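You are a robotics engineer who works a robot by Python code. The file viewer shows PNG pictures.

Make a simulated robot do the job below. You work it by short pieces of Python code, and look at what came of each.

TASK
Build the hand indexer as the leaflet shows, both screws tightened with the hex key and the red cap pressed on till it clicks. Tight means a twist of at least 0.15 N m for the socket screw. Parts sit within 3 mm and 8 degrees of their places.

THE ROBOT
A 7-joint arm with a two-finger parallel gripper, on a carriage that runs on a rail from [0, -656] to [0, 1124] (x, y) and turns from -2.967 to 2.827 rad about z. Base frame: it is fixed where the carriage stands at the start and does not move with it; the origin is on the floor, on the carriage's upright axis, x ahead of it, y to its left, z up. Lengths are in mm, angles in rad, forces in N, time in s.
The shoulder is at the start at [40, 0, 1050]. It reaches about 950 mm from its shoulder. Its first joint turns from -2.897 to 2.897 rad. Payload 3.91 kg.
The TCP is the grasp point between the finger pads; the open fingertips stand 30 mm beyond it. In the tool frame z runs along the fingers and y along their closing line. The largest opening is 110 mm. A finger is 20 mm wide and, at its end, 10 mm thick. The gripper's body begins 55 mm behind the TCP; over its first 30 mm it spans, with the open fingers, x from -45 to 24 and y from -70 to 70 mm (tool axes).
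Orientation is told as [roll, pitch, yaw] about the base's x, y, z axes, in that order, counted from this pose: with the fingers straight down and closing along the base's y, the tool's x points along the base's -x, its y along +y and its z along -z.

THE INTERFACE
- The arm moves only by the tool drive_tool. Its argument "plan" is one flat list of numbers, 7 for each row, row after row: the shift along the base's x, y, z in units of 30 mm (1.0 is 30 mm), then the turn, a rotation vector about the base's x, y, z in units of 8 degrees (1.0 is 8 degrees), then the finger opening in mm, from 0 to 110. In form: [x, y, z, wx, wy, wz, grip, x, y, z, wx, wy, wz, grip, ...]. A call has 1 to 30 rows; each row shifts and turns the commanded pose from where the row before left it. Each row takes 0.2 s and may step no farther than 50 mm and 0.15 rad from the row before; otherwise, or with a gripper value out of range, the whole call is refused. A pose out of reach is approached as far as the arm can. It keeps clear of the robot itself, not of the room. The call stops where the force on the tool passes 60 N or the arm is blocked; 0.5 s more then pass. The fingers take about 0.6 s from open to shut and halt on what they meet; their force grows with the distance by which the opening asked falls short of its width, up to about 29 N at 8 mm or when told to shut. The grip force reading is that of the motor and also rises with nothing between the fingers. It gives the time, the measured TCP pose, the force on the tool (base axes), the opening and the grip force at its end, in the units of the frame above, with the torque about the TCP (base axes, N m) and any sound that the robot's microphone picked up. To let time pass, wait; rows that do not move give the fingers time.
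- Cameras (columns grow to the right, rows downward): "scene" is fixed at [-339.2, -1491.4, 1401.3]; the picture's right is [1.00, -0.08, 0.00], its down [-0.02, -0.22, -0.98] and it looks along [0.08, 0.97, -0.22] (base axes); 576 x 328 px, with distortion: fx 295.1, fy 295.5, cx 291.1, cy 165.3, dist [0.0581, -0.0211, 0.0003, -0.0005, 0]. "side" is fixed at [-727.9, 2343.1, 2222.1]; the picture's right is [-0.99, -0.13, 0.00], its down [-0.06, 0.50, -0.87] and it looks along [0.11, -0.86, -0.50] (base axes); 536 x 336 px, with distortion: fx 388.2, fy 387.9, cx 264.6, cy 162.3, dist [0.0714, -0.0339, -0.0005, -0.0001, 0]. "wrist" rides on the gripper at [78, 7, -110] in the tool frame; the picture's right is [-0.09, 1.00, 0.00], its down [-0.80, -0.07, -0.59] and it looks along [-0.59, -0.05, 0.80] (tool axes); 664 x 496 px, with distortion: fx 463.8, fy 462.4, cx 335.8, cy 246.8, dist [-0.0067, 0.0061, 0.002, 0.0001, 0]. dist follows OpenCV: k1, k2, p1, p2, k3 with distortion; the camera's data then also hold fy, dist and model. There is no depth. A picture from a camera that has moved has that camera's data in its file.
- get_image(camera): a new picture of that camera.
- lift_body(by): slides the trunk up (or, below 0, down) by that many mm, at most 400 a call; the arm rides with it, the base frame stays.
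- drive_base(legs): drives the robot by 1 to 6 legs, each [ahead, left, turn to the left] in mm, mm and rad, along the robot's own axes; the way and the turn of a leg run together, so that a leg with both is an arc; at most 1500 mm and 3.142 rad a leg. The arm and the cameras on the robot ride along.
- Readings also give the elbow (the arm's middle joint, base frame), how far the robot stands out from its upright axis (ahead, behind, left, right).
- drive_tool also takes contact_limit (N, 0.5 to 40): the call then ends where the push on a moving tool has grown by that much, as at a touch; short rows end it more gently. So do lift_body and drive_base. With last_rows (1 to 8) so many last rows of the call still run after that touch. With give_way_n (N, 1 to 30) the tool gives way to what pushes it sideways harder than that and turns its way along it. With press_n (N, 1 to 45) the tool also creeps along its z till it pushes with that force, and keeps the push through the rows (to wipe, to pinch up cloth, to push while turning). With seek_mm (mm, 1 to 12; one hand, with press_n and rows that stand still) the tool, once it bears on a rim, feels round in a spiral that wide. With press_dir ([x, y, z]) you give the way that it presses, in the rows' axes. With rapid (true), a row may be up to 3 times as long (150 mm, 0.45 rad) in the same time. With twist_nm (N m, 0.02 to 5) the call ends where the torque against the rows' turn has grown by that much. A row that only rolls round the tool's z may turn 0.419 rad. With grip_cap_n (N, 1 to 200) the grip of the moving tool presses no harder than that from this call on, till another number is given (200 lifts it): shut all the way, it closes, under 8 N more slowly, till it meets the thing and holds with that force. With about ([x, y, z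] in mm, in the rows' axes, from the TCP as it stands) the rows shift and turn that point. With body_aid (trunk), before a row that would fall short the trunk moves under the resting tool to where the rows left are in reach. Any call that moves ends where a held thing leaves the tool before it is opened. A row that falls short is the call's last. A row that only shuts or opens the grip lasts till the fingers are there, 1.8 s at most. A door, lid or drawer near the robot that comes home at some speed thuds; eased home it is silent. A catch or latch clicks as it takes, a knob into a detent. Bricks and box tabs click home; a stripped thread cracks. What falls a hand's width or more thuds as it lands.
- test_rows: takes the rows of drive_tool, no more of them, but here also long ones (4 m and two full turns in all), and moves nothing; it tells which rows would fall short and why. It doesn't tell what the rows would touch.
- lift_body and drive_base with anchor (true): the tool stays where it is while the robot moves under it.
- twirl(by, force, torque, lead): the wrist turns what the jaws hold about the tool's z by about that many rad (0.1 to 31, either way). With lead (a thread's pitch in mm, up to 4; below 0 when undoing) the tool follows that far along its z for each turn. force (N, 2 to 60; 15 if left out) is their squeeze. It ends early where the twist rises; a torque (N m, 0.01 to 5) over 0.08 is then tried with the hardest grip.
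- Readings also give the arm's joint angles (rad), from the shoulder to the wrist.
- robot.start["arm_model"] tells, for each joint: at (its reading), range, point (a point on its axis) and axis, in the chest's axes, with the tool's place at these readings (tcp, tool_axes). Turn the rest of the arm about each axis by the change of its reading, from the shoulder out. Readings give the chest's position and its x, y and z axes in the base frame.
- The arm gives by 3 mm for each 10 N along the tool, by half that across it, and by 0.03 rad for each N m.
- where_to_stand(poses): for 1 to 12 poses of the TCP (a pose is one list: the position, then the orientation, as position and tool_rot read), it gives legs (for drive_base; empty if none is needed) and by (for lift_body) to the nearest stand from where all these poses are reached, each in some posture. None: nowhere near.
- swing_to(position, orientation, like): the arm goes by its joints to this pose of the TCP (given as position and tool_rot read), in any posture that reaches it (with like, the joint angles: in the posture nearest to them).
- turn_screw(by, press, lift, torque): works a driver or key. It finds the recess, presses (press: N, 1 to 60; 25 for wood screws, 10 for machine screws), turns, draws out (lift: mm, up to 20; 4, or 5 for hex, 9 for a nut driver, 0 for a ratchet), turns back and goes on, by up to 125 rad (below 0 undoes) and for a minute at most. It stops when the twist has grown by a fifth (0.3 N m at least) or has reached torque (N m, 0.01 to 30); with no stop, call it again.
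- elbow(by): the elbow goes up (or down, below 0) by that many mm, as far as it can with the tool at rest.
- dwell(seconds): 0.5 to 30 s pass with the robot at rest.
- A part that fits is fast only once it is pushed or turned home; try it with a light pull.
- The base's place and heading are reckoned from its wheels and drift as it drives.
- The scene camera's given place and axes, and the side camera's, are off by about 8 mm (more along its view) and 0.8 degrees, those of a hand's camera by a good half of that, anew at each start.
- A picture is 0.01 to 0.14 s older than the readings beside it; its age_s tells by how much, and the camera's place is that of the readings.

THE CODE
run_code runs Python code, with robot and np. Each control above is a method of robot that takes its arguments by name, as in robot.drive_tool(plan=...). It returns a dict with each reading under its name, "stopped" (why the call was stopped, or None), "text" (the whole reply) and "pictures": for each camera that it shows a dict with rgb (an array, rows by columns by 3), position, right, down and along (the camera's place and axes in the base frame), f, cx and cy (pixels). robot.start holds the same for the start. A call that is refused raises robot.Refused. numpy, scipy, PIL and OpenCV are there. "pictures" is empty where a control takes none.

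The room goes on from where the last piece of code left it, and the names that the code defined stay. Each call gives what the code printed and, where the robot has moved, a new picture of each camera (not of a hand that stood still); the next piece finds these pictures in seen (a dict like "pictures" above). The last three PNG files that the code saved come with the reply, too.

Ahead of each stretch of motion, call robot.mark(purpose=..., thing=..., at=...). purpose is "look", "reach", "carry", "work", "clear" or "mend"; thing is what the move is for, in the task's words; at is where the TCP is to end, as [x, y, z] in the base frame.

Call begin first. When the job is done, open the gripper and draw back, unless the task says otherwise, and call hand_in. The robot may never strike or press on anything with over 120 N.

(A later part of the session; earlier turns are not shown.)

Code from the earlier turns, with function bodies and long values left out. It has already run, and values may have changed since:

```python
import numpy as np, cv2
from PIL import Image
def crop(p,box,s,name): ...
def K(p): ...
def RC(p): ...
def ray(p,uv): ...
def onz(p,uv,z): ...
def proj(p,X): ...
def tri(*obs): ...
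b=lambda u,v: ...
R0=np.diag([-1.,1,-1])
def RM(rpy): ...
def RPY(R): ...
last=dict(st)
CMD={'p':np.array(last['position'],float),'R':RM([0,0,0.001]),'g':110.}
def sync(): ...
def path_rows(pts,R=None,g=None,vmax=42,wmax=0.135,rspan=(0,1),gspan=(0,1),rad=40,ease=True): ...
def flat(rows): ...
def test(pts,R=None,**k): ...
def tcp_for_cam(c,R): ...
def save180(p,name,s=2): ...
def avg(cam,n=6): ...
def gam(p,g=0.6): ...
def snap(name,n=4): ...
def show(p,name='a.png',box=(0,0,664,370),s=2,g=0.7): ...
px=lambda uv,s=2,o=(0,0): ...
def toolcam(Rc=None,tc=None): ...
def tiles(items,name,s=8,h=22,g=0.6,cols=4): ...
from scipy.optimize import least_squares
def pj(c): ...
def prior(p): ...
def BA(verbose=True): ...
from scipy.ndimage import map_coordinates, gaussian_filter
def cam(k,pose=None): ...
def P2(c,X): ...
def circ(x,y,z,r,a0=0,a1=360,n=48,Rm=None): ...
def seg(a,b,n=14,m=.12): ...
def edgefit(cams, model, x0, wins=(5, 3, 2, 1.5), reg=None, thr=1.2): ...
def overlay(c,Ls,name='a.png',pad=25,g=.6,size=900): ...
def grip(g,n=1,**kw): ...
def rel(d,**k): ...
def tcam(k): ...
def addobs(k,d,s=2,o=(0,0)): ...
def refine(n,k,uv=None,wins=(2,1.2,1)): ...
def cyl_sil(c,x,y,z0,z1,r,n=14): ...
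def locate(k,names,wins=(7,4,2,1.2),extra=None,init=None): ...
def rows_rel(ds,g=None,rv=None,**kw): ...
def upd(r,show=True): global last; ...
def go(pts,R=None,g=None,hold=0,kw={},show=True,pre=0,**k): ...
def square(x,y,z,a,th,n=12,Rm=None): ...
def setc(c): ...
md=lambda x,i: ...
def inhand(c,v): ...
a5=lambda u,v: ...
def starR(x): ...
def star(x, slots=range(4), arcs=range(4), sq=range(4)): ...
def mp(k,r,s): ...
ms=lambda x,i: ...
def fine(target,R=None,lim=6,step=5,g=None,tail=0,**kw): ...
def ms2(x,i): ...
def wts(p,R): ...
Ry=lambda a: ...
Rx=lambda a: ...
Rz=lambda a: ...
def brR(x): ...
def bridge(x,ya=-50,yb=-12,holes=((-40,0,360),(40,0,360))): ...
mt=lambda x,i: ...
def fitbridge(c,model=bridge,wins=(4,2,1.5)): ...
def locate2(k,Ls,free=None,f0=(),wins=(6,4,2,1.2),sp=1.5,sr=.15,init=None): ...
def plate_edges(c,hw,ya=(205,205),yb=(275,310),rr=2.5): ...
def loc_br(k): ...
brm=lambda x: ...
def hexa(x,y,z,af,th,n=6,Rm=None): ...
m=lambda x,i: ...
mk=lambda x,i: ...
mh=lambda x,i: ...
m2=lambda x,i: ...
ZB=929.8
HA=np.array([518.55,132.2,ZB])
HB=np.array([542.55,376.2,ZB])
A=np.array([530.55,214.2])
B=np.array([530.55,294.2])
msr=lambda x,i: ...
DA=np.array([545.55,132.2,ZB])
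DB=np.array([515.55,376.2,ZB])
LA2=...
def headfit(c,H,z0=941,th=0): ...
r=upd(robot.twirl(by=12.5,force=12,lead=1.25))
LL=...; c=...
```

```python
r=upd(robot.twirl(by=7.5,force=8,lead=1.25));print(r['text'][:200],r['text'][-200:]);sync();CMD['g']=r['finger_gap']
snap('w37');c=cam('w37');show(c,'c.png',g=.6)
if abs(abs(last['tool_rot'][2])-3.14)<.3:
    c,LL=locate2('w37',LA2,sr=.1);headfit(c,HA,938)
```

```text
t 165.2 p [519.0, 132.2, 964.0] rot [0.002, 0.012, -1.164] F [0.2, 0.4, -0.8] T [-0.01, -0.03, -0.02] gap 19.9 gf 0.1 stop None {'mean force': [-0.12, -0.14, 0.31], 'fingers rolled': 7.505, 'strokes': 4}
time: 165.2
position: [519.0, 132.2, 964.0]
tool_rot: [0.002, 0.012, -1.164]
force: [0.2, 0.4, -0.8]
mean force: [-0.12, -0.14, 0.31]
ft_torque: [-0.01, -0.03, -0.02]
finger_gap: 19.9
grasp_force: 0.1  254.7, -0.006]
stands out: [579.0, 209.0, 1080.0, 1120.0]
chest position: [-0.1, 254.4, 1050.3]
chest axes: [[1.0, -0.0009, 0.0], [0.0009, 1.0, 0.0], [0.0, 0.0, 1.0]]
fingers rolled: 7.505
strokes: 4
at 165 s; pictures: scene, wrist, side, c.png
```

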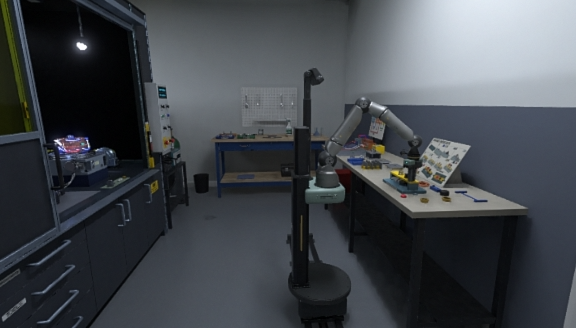

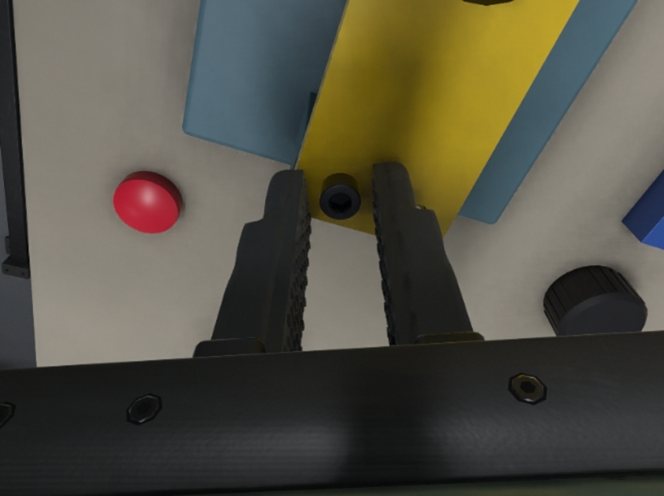

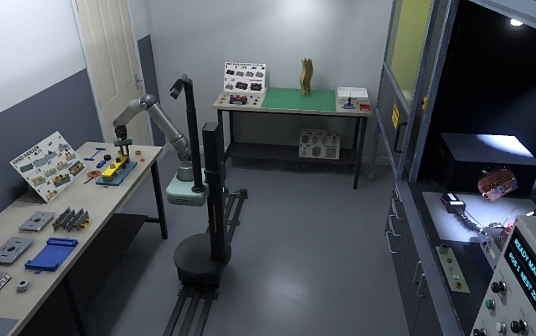

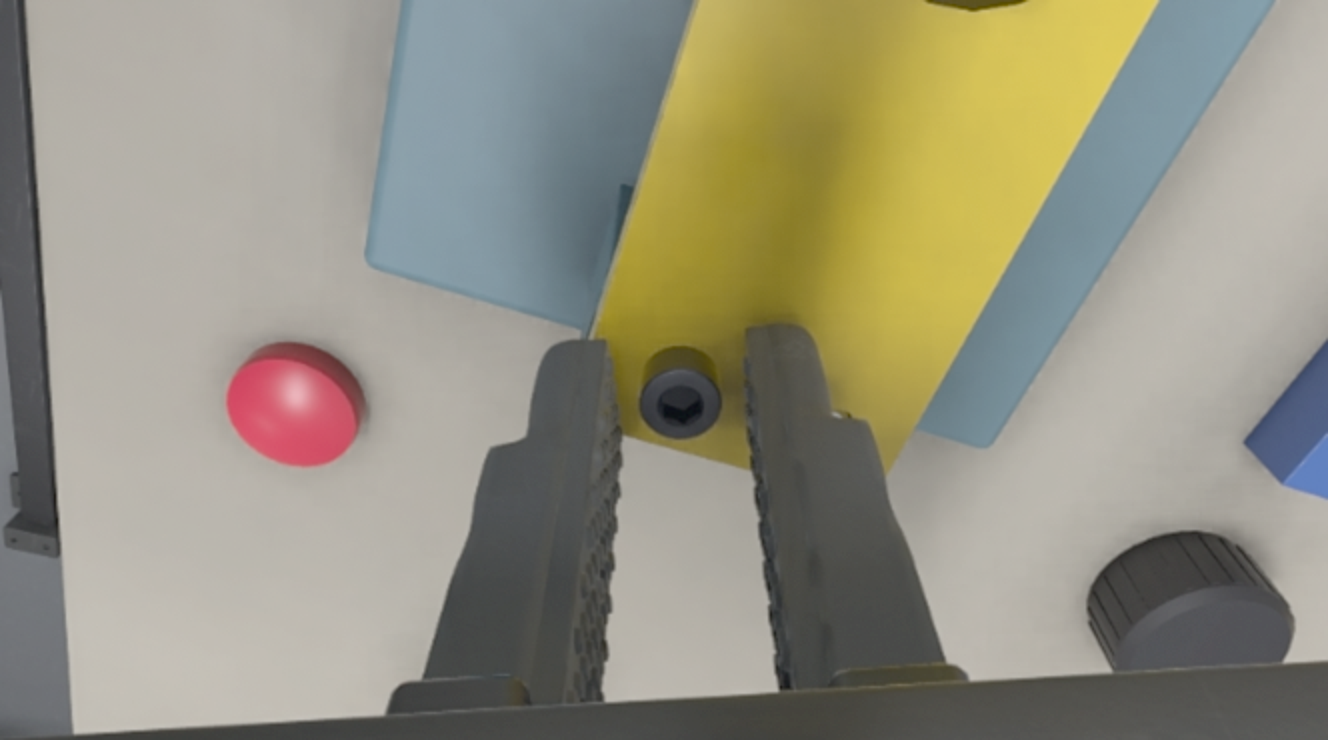

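```python
LA3=[seg([558.55,122,ZB],[558.55,190,ZB],40,0),seg([502.55,142,ZB],[502.55,185,ZB],25,0),seg([508,119.5,ZB],[526,119.5,ZB],12,0),circ(*A,ZB,19.2,278,308,8)]
c,LL=locate2('w37',LA3,sr=.1);overlay(c,LL,'b.png',size=1400);x=headfit(c,HA,938)
def hexfit(c,H,z,name=None):
    best=[]
    im=gaussian_filter((c['rgb'].mean(2)/255.)**.6*255,.6)
    for th in np.radians(np.arange(0,60,1.)):
        a=np.vstack([P2(c,L) for L in hexa(H[0],H[1],z,5.6,th,8)]);b=np.vstack([P2(c,L) for L in hexa(H[0],H[1],z,7.2,th,8)])
        P=np.array([[H[0]+3.45*np.cos(th+k*np.pi/6),H[1]+3.45*np.sin(th+k*np.pi/6),z] for k in range(12)]);u=P2(c,P);v=map_coordinates(im,[u[:,1],u[:,0]],order=3)
        best.append(v[1::2].sum()-v[::2].sum())
    print('hex corner deg',np.argmax(best),round(max(best),1));return np.radians(np.argmax(best))
def topview(c,H,z,half=9,s=25,g=.45):
    v=np.arange(-half,half,1/s);X,Y=np.meshgrid(v,-v);u=P2(c,np.c_[X.ravel()+H[0],Y.ravel()+H[1],np.full(X.size,z)]).reshape(*X.shape,2).astype(np.float32)
    return cv2.remap(gam(c,g),u[...,0],u[...,1],cv2.INTER_CUBIC)
V=[]
for k,z in(('w34',941.8),('w35',942),('w36',939.3),('w37',x[0]+.3)):
    hexfit(cam(k),HA,z);V.append(topview(cam(k),HA,z,s=18))
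Image.fromarray(np.hstack(V)).save('c.png')
```

```text
fit [ 0.813 -0.215 -3.375 -0.002  0.001  0.137] medres 0.07 n 79 in 76
w37 T [519.113 131.127 959.952] rpy [0.0017, 0.0114, -1.1611]
fit [937.233 518.559 132.203] medres 0.24 n 48 in 37
hex corner deg 17 13.0
hex corner deg 3 35.0
hex corner deg 6 20.4
hex corner deg 1 17.1
at 165 s; pictures: b.png, a.png, c.png
```

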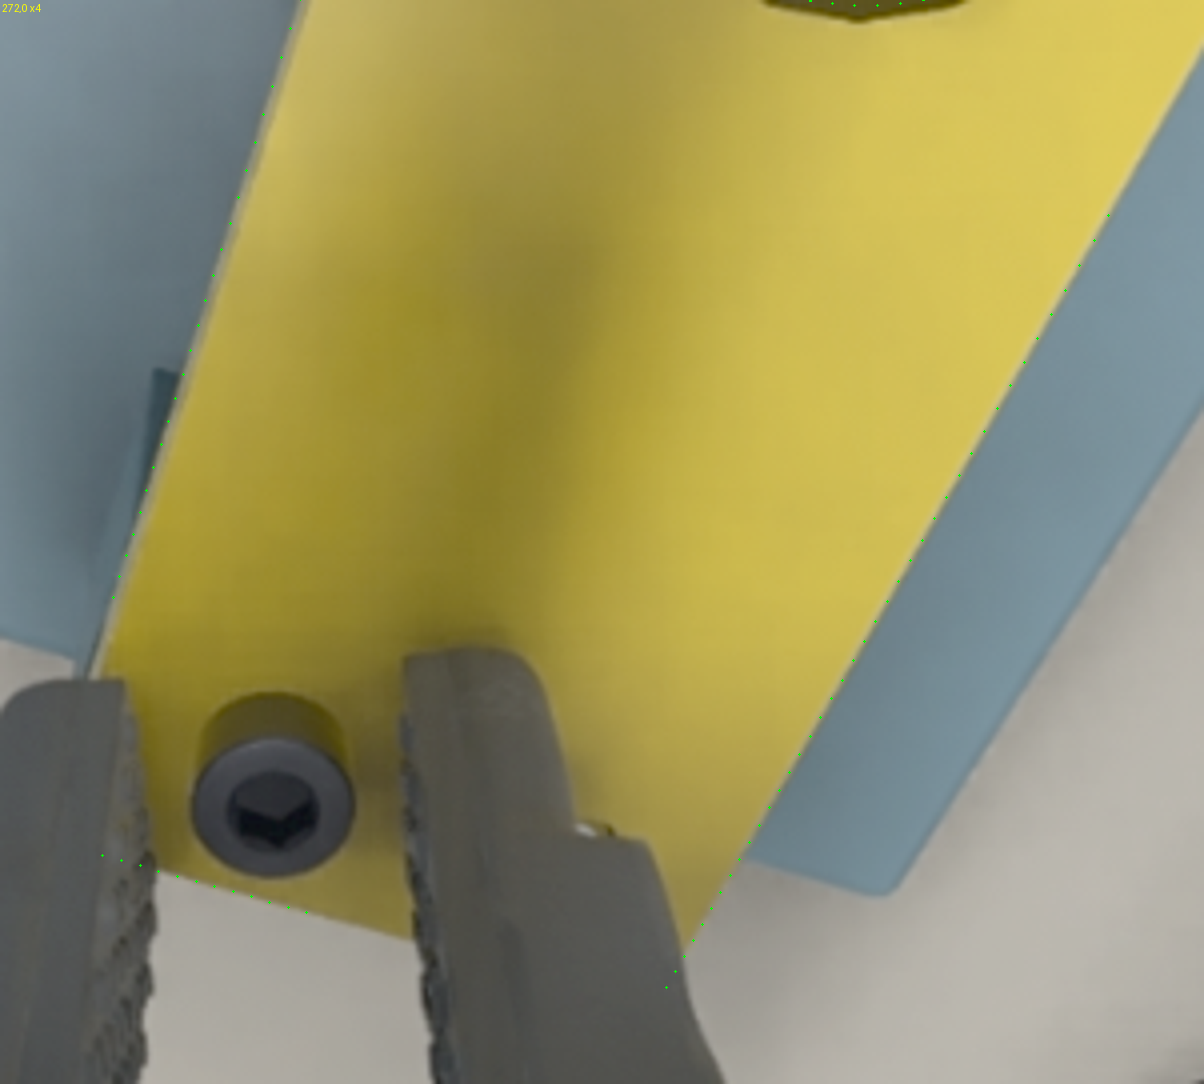

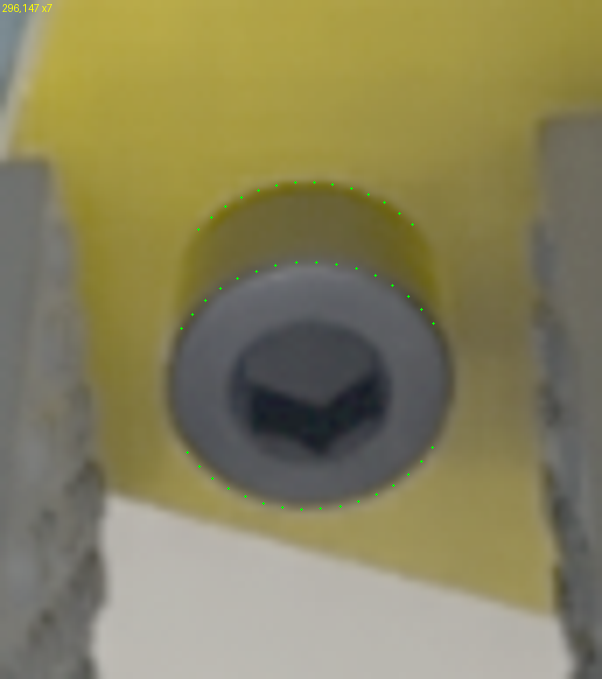

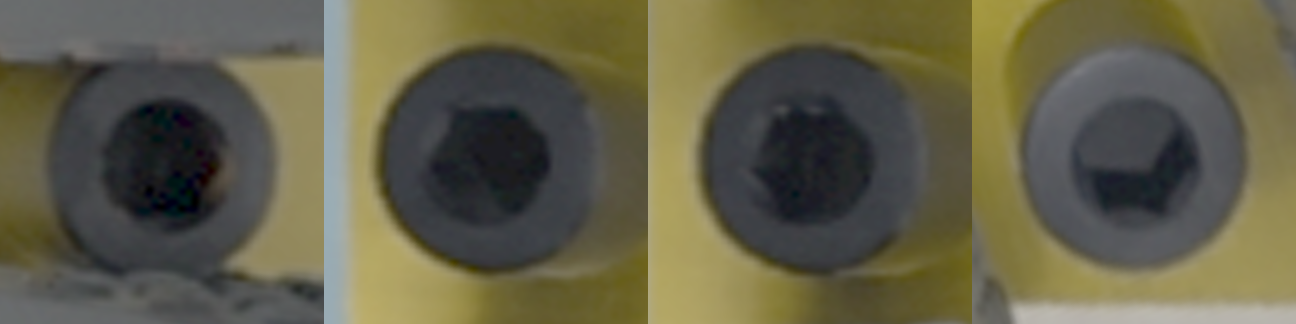

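```python
LA3[1]=seg([502.55,146,ZB-10],[502.55,185,ZB-10],25,0)
c,LL=locate2('w37',LA3,sr=.1);x=headfit(c,HA,938)
cs=[cam(k) for k in('w35','w36','w37')]
print(tri((cs[0],px((971,484))),(cs[1],px((961,503))),(cs[2],px((294,411)))))
def mcap(x,i):
    cc=cs[i];a=np.degrees(np.arctan2(x[1]-cc['position'][1],x[0]-cc['position'][0]))
    return [circ(x[0],x[1],x[2],x[3],a-70,a+70,20),circ(x[0],x[1],x[2],x[3],a+120,a+240,20),circ(x[0],x[1],x[4],x[3],a+120,a+240,20)]
q=tri((cs[0],px((971,484))),(cs[1],px((961,503))),(cs[2],px((294,411))))[0]
xcap=edgefit(cs,mcap,[q[0],q[1],q[2],15,860]);overlay(cs[2],mcap(xcap,2),'b.png');overlay(cs[0],mcap(xcap,0),'c.png')
```

```text
fit [ 0.065  0.633 -1.901  0.005 -0.002  0.085] medres 0.07 n 86 in 81
w37 T [518.364 131.975 961.425] rpy [0.0018, 0.0114, -1.1616]
fit [938.276 517.936 132.83 ] medres 0.24 n 48 in 34
(array([442.093,  60.318, 864.793]), [0.1, 0.2, 0.3])
fit [442.021  60.437 866.725  15.426 857.575] medres 0.24 n 178 in 159
at 165 s; pictures: a.png, b.png, c.png
```

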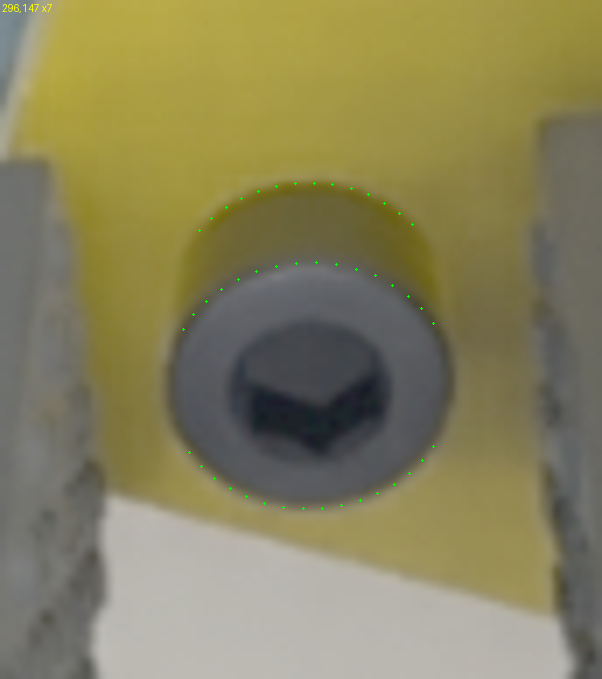

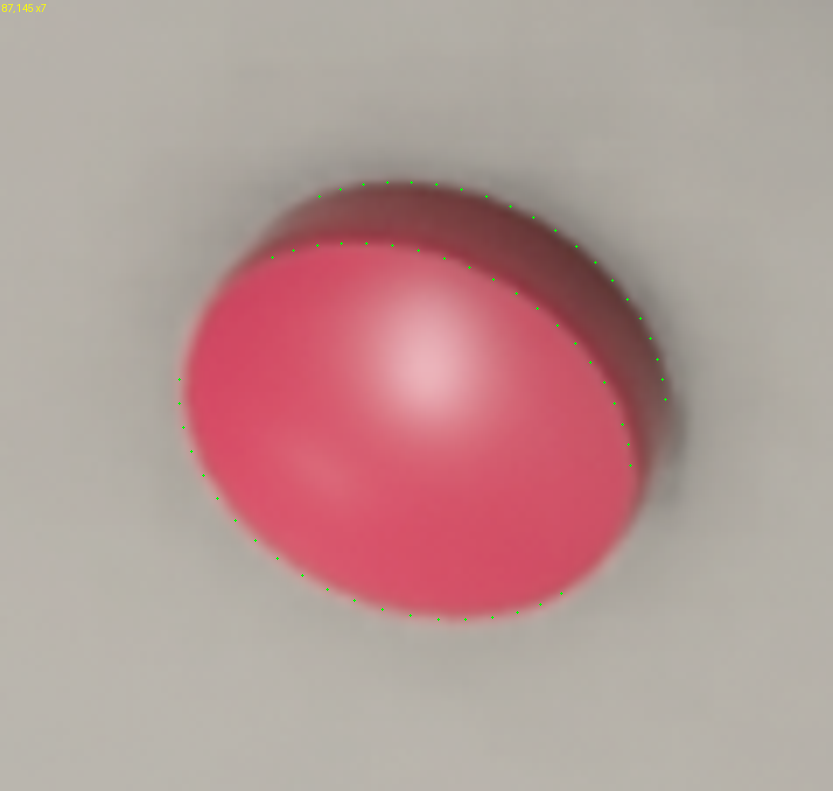

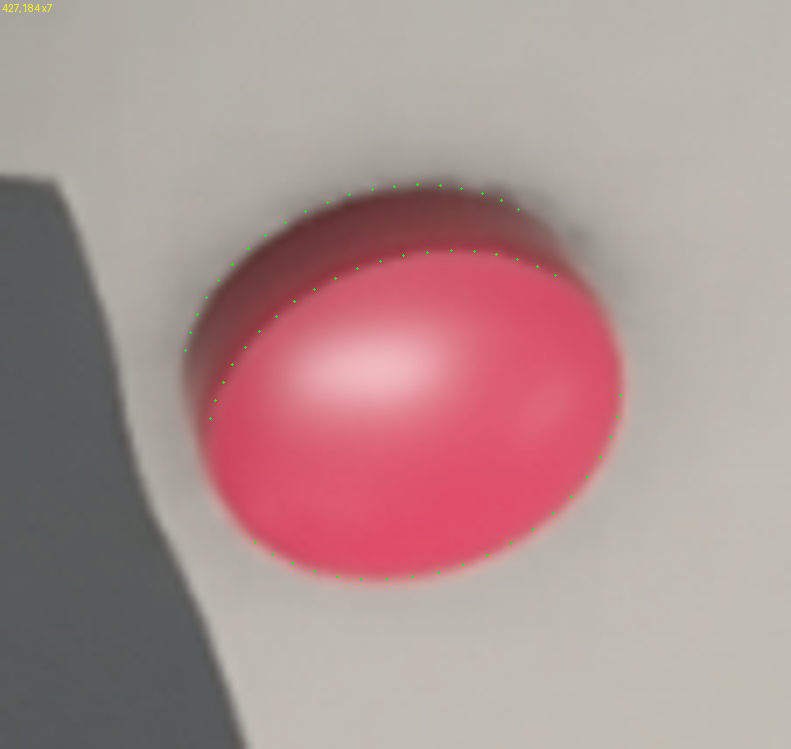

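```python
setc(c)
grip(0,grip_cap_n=10)
r=rows_rel([[0,0,-.02,0,0,-.1]]*18,twist_nm=.05);print(r['text'][:400])
snap('w38');c=cam('w38');show(c,'c.png',g=.6)
```

```text
t 166.2 p [519.0, 132.2, 964.0] rot [0.002, 0.012, -1.164] F [-0.7, 0.1, 0.7] T [-0.01, 0.03, 0.01] gap 11.9 gf 9.6 stop None {'mean force': [0.01, -0.08, 0.48]}
t 167.2 p [518.8, 132.5, 964.0] rot [0.002, 0.012, -1.278] F [0.2, 0.6, 0.2] T [-0.03, 0.02, 0.01] gap 12.4 gf 9.4 stop stopped in row 3: the torque grew by the amount asked; the commanded pose is now the measured one {}
time: 167.2
position: [518.8, 132.5, 964.0]
tool_rot: [0.002, 0.012, -1.278]
force: [0.2, 0.6, 0.2]
ft_torque: [-0.03, 0.02, 0.01]
finger_gap: 12.4
grasp_force: 9.4
joint angles: [-0.028, 0.469, -0.356, 1.843, 0.22, 0.873, 0.841]
elbow: [243.6, 245.0, 1372.0]
joints allow a turn about the tool's z of: [2.793, -4.887]
trunk travel left (down, up): [-495.0, 95.0]
robot x, y, heading: [-0.2, 254.7, -
at 167 s; pictures: scene, wrist, side, c.png
```

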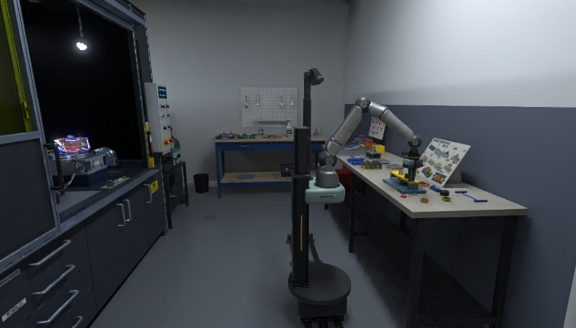

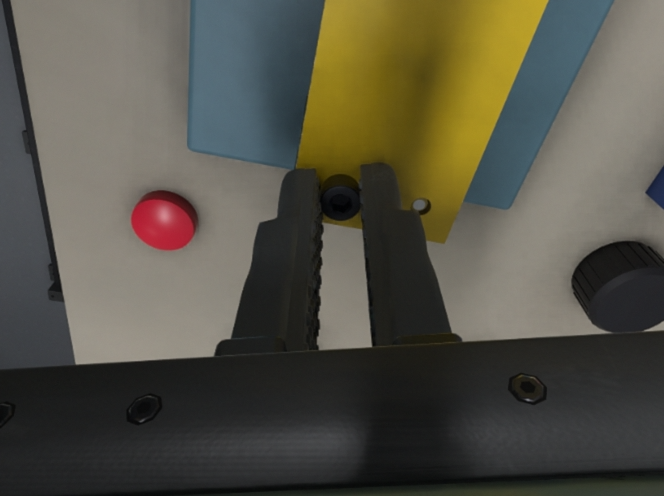

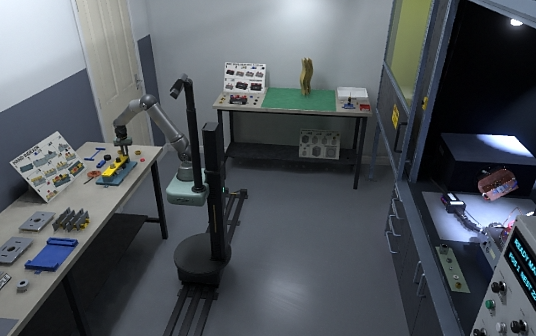

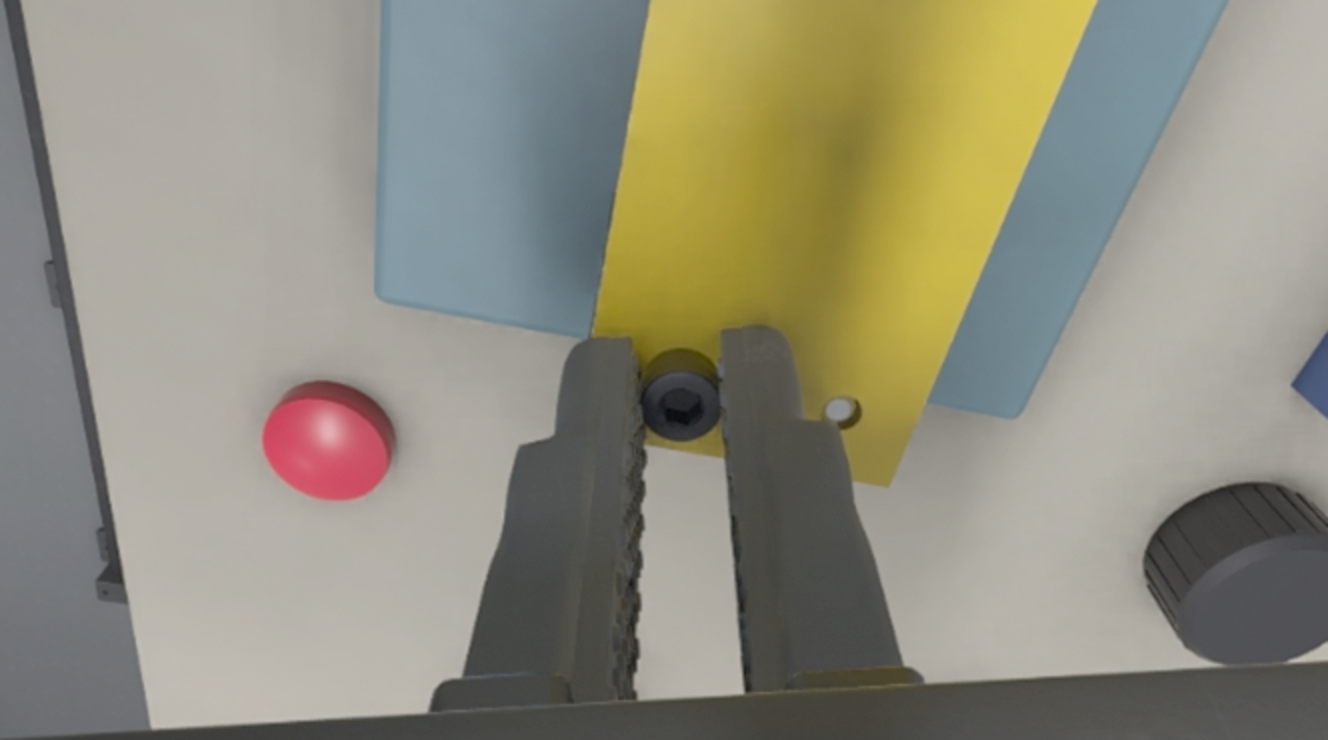

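```python
snap('w38',12)
LA4=[seg([558.55,122,ZB],[558.55,185,ZB],40,0),seg([502.55,146,ZB],[502.55,185,ZB],25,0),seg([540,119.5,ZB],[557,119.5,ZB],12,0),seg([513,119.5,ZB],[525,119.5,ZB],8,0),circ(*DA,3.3,200,400,n=16)]
c,LL=locate2('w38',LA4,sr=.1);x=headfit(c,HA,938)
V=[]
for k,H,z in(('w37',[517.94,132.83],938.4),('w38',x[1:],x[0]+.15)):
    V.append(topview(cam(k),H,z,s=32,g=.35));hexfit(cam(k),H,z-.5)
Image.fromarray(np.hstack(V)).save('c.png')
```

```text
fit [-0.232 -0.014 -2.005  0.002 -0.     0.075] medres 0.09 n 95 in 91
w38 T [518.162 132.355 961.313] rpy [0.001, 0.0103, -1.2773]
fit [937.153 518.234 132.2  ] medres 0.39 n 47 in 32
hex corner deg 59 35.2
hex corner deg 58 34.1
at 167 s; pictures: a.png, c.png
```

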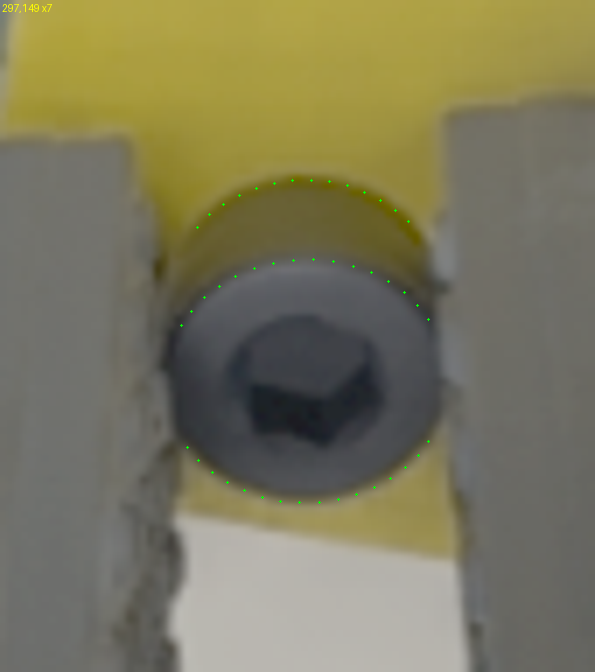

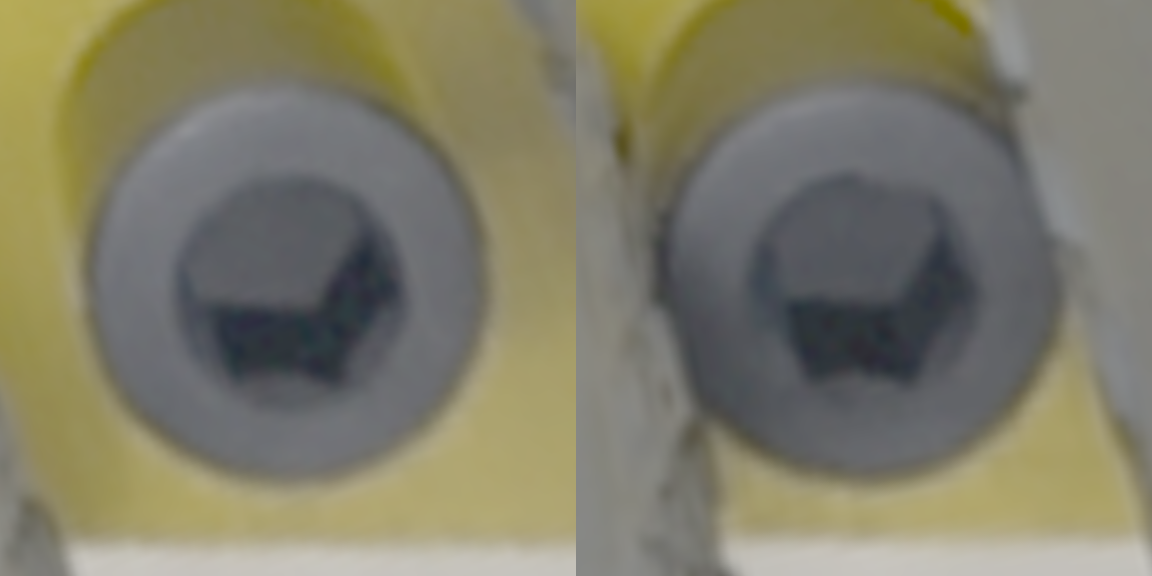

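```python
sync()
robot.mark(purpose='clear',thing='socket screw',at=[519,132,990])
grip(24)
robot.mark(purpose='reach',thing='second socket screw',at=[690,187,910])
go([[519,132.4,1005],[690.3,187.2,1000],[690.3,187.2,928]],R0,rspan=(.12,.85),rad=[20,40],vmax=34,wmax=.148)
snap('w39');ct=tcam('w39');c=cam('w39');q=(c['Rt']@R0).T@(np.array([690.1,187.2,886.3])-c['T']);print(q)
xh=edgefit(ct,mh,[*q,0],wins=(6,3,1.5,1),reg=lambda x:[(x[2]-q[2])/.01]);overlay(ct,mh(xh,0),'a.png',pad=30)
```

```text
t 167.5 p [518.8, 132.5, 964.0] rot [0.0, 0.012, -1.278] F [0.1, -1.0, 0.6] T [0.03, 0.03, -0.04] gap 24.2 gf 0.1 stop None {'mean force': [-0.14, -0.05, -0.02]}
t 170.7 p [690.1, 187.3, 928.3] rot [-0.003, 0.0, 0.004] F [0.2, 0.4, -0.3] T [-0.01, 0.02, -0.01] gap 24.2 gf 0.0 stop None {}
[  0.135   0.29  -41.705]
fit [  0.382  -1.042 -41.704   0.055] medres 0.27 n 77 in 59
at 171 s; pictures: scene, wrist, side, a.png
```

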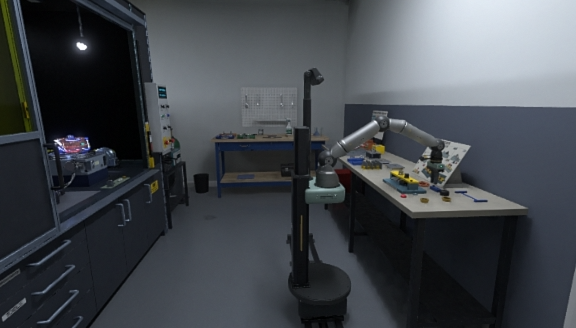

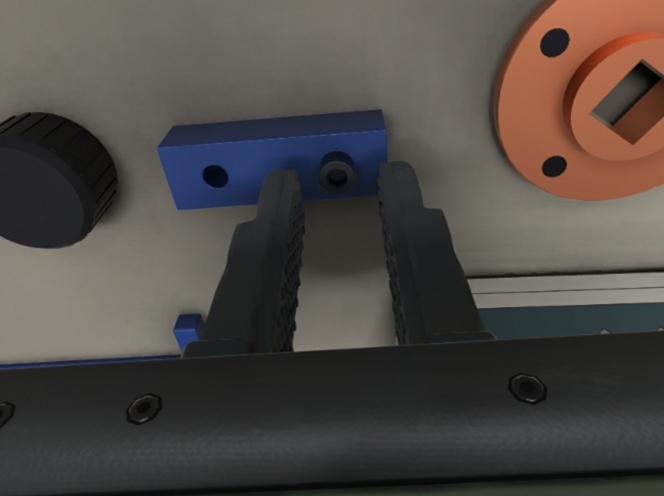

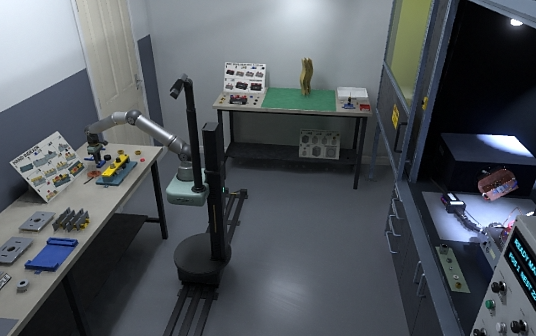

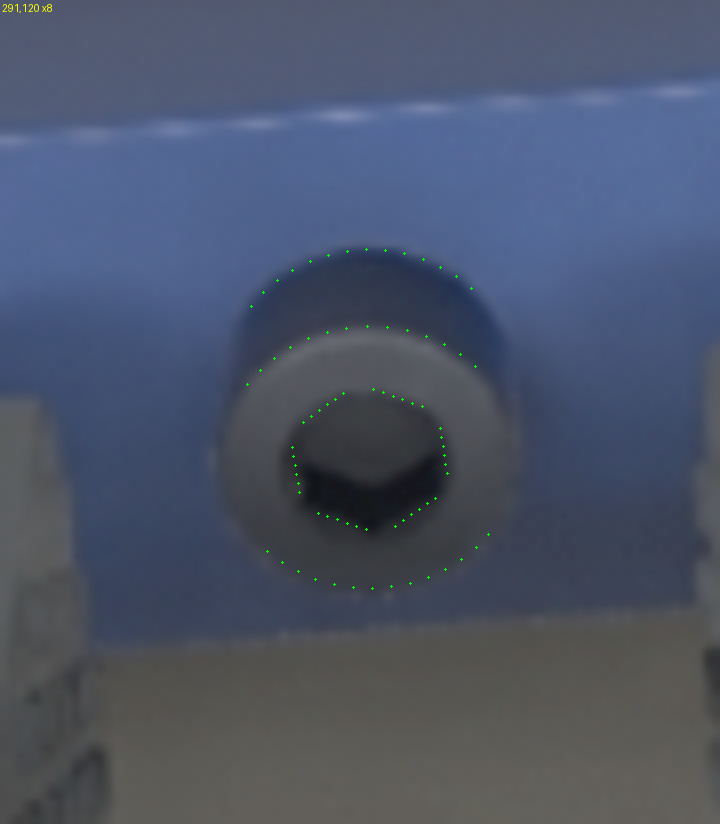

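```python
setc(c)
fine(CMD['p']+[xh[0],xh[1]-.1,xh[2]+23.8],lim=4)
grip(0,grip_cap_n=20)
snap('w40');c=cam('w40');print(c['T'])
robot.mark(purpose='carry',thing='second socket screw',at=[542.6,376.2,966])
go([CMD['p']+[0,0,95],[542.6,376.2,1012],[542.6,376.2,987]],rad=[45,18],vmax=34)
snap('w41');c=cam('w41');print(c['T']);show(c,g=.6)
LB=[seg([502.55,275,ZB],[502.55,385,ZB],40,0),seg([558.55,320,ZB],[558.55,345,ZB],15,0),seg([504,388.9,ZB],[535,388.9,ZB],20,0),circ(*B,ZB,19.2,60,235,30),circ(*DB,3.3,n=20)]
c,LL=locate2('w41',LB+[circ(*HB,4.5,70,290,20)],sr=.1);overlay(c,LL,'b.png',size=1400)
ct=tcam('w41');xh=edgefit(ct,mh,[0,0,-23.8,0],wins=(4,2,1.5,1),reg=lambda x:[(x[2]+23.8)/.01]);overlay(ct,mh(xh,0)+[circ(xh[0],xh[1],-48,3.8,110,250,12)],'c.png',size=700,pad=25,g=.45)
```

```text
t 171.8 p [689.9, 186.5, 909.0] rot [-0.003, 0.0, 0.002] F [0.0, 0.4, -0.1] T [0.01, 0.02, -0.04] gap 24.2 gf 0.0 stop None {}
t 172.7 p [689.8, 187.0, 909.0] rot [-0.002, -0.002, 0.002] F [0.3, 0.6, 3.0] T [0.01, -0.01, -0.01] gap 12.2 gf 17.5 stop None {'mean force': [0.25, 0.43, 2.41]}
[689.456 187.051 909.749]
t 175.6 p [540.7, 375.2, 985.3] rot [-0.002, -0.002, 0.002] F [-0.2, 0.8, 0.3] T [-0.01, 0.0, 0.01] gap 12.1 gf 17.0 stop None {}
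[540.343 376.234 985.808]
fit [-0.225  0.67  -1.347 -0.004 -0.009  0.104] medres 0.20 n 148 in 134
w41 T [540.118 376.904 984.46 ] rpy [-0.0015, -0.0018, 0.0044]
fit [ -1.204   0.127 -20.194   0.074] medres 0.23 n 67 in 53
at 176 s; pictures: scene, wrist, side, a.png, b.png, c.png
```

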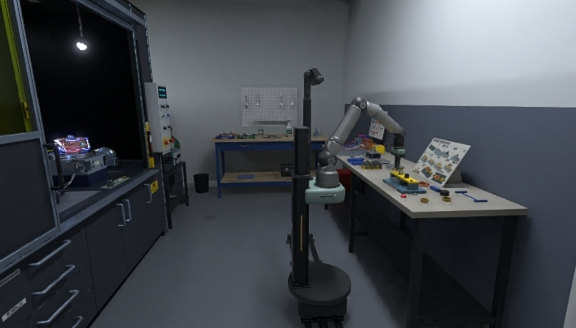

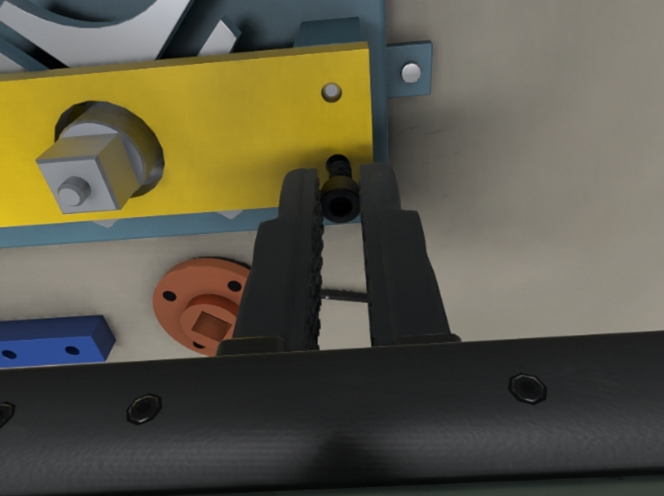

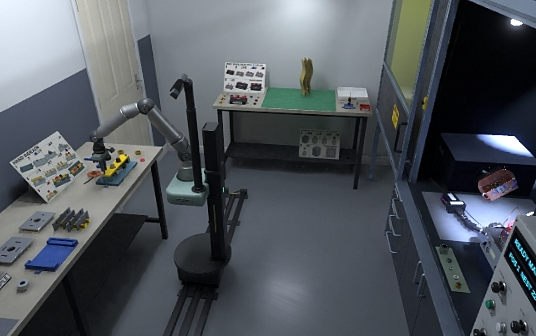

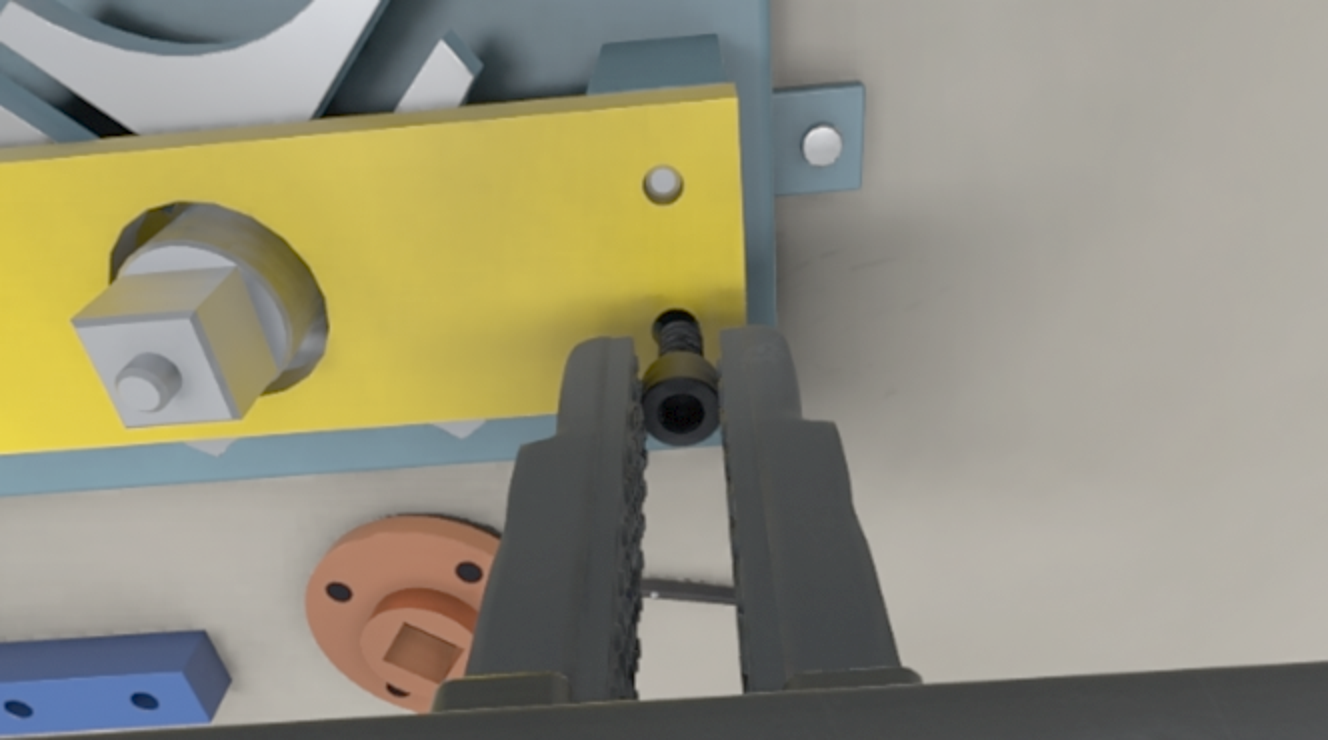

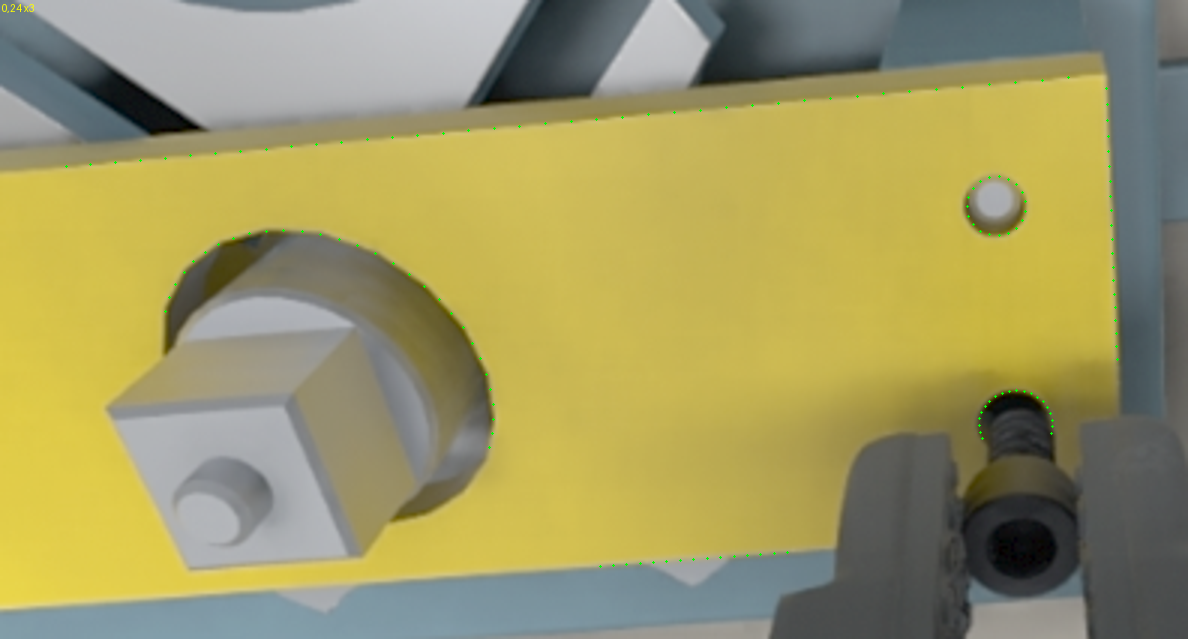

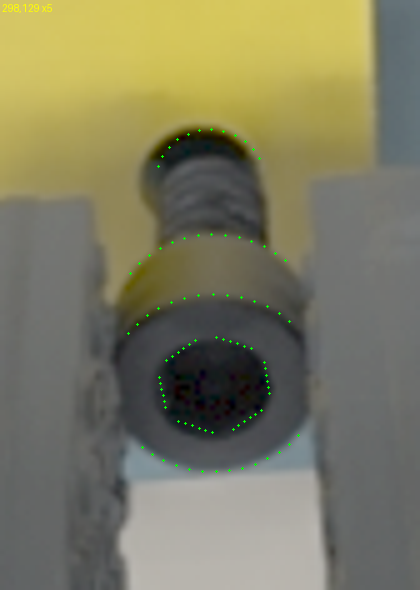

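```python
def edgefit(cams,model,x0,wins=(5,3,2,1.5),reg=None,thr=1.2):
    if isinstance(cams,dict): cams=[cams]
    ims=[gaussian_filter(255*(c['rgb']/255.)**.8,(.5,.5,0)) for c in cams];x=np.array(x0,float)
    for w in wins:
        data=[]
        for i,c in enumerate(cams):
            U=[P2(c,L) for L in model(x,i)];T=np.vstack([np.gradient(u,axis=0) for u in U]);U=np.vstack(U)
            N=np.c_[-T[:,1],T[:,0]];N/=np.linalg.norm(N,axis=1)[:,None]+1e-9
            s=np.arange(-w-.5,w+.51,.125);Q=U[:,None]+s[None,:,None]*N[:,None]
            V=np.stack([map_coordinates(ims[i][...,ch],[Q[...,1],Q[...,0]],order=3,mode='nearest') for ch in range(3)],-1)
            G=np.linalg.norm(np.gradient(V,.125,axis=1),axis=2);j=G.argmax(1);gm=G.max(1)
            ok=(j>0)&(j<len(s)-1)&(gm>thr)&(U[:,0]>2)&(U[:,0]<661)&(U[:,1]>2)&(U[:,1]<366-U[:,0]*.06)
            data.append((U+s[j][:,None]*N,N,ok))
        raw=lambda x:np.concatenate([(((np.vstack([P2(c,L) for L in model(x,i)])-E)*N).sum(1))[ok] for i,(c,(E,N,ok)) in enumerate(zip(cams,data))])
        def res(x):
            r=raw(x);r=np.sign(r)*.4*np.sqrt(np.log1p((r/.4)**2))
            return np.r_[r,np.array(reg(x))*.3] if reg else r
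        x=least_squares(res,x,x_scale='jac').x
    r=raw(x);print('fit',x,'medres %.2f'%np.median(np.abs(r)),'n',len(r),'in',int((np.abs(r)<.6).sum()));return x
setc(c);e=HB-inhand(c,[.6,.1,-46]);print(e)
rows_rel([[e[0]/2,e[1]/2,-2.5]]*2+[[0,0,-1.5]]*3+[[0,0,-2]]*2+[[0,0,-1.2]]*7,contact_limit=4)
snap('w42');c,LL=locate2('w42',LB,sr=.1);show(c,g=.6);headfit(c,HB)
```

```text
[ 1.75  -0.737 -8.661]
t 178.6 p [544.0, 373.6, 971.6] rot [-0.002, -0.002, 0.002] F [0.8, 0.6, 0.1] T [0.02, -0.01, 0.0] gap 12.1 gf 17.0 stop stopped in row 13: the force on the tool changed by as much as was asked; the commanded pose now lies on the row's line, as far along as the tool got {}
fit [-0.132  0.792 -1.921  0.016 -0.016  0.103] medres 0.19 n 120 in 111
w42 T [543.434 374.472 968.312] rpy [-0.0004, -0.0016, 0.0043]
fit [941.536 542.548 376.2  ] medres 0.61 n 33 in 14
at 179 s; pictures: scene, wrist, side, a.png
```

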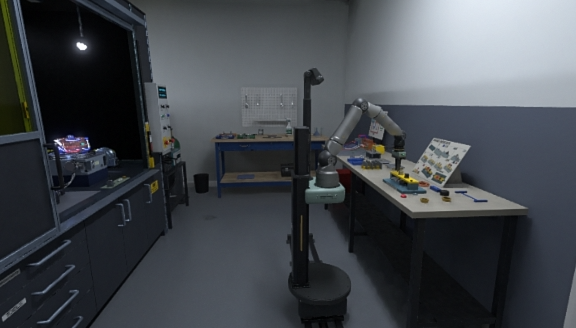

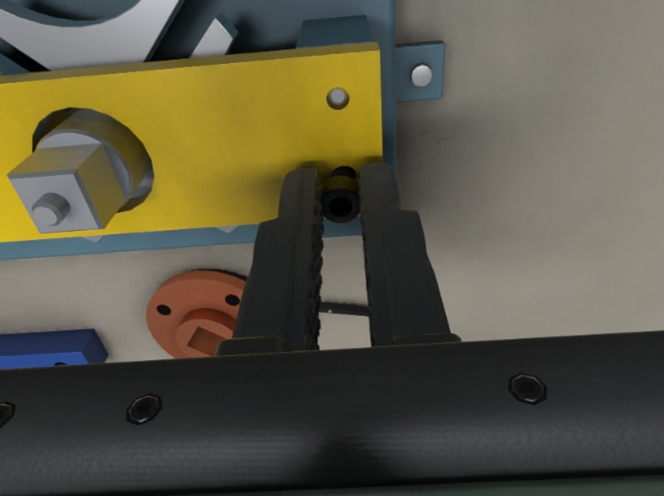

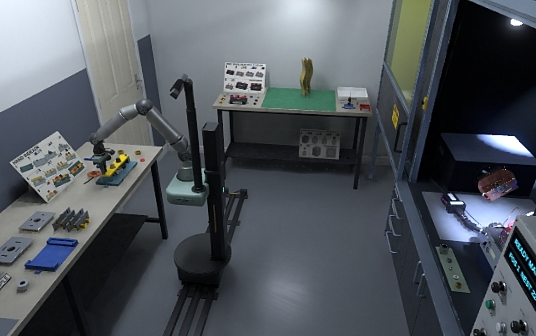

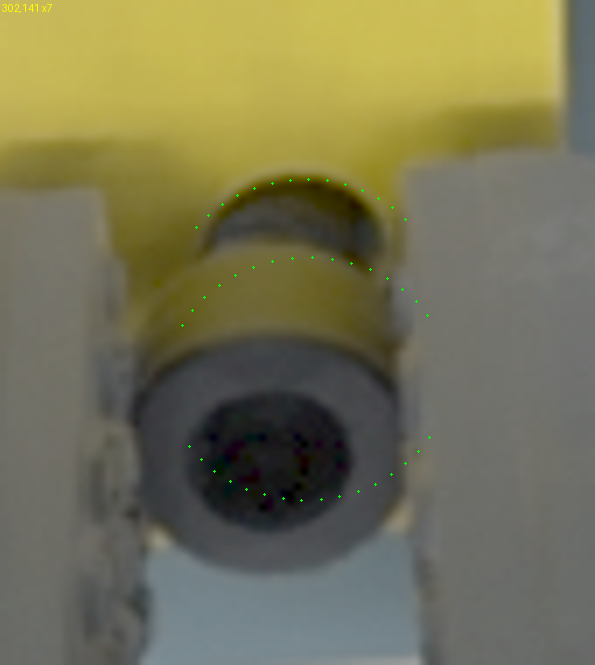

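```python
setc(c);e=HB-inhand(c,[.6,.1,-46]);print(e)
rows_rel([[e[0]/2,e[1]/2,.25]]*2,contact_limit=6)
snap('w43');c,LL=locate2('w43',LB,sr=.1);setc(c);e=HB-inhand(c,[.6,.1,-46]);print(e)
if np.linalg.norm(e[:2])<1.2:
    rows_rel([[e[0]*.8,e[1]*.8,-.5]]+[[0,0,-1]]*7,contact_limit=4)
    snap('w44');c,LL=locate2('w44',LB,sr=.1);show(c,'b.png',g=.6);headfit(c,HB)
```

```text
[-1.559  1.642  7.487]
t 179.3 p [542.3, 375.9, 969.7] rot [-0.002, -0.002, 0.004] F [0.2, 0.2, 0.1] T [-0.02, -0.02, 0.01] gap 12.1 gf 15.8 stop None {}
fit [ 0.386 -0.024 -1.207  0.006 -0.01   0.077] medres 0.19 n 120 in 111
w43 T [542.781 375.75  968.25 ] rpy [-0.0007, -0.0018, 0.0046]
[-0.915  0.378  7.549]
t 180.9 p [541.7, 376.1, 966.6] rot [-0.003, -0.002, 0.004] F [0.5, -0.2, 0.0] T [-0.04, -0.02, 0.0] gap 11.7 gf 16.7 stop stopped in row 5: the force on the tool changed by as much as was asked; the commanded pose now lies on the row's line, as far along as the tool got {}
fit [ 0.099 -0.064 -1.556  0.009 -0.01   0.076] medres 0.20 n 121 in 113
w44 T [542.095 376.043 965.48 ] rpy [-0.0027, -0.0027, 0.0052]
fit [941.315 542.545 376.192] medres 0.47 n 40 in 25
at 181 s; pictures: scene, wrist, side, b.png, a.png
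```

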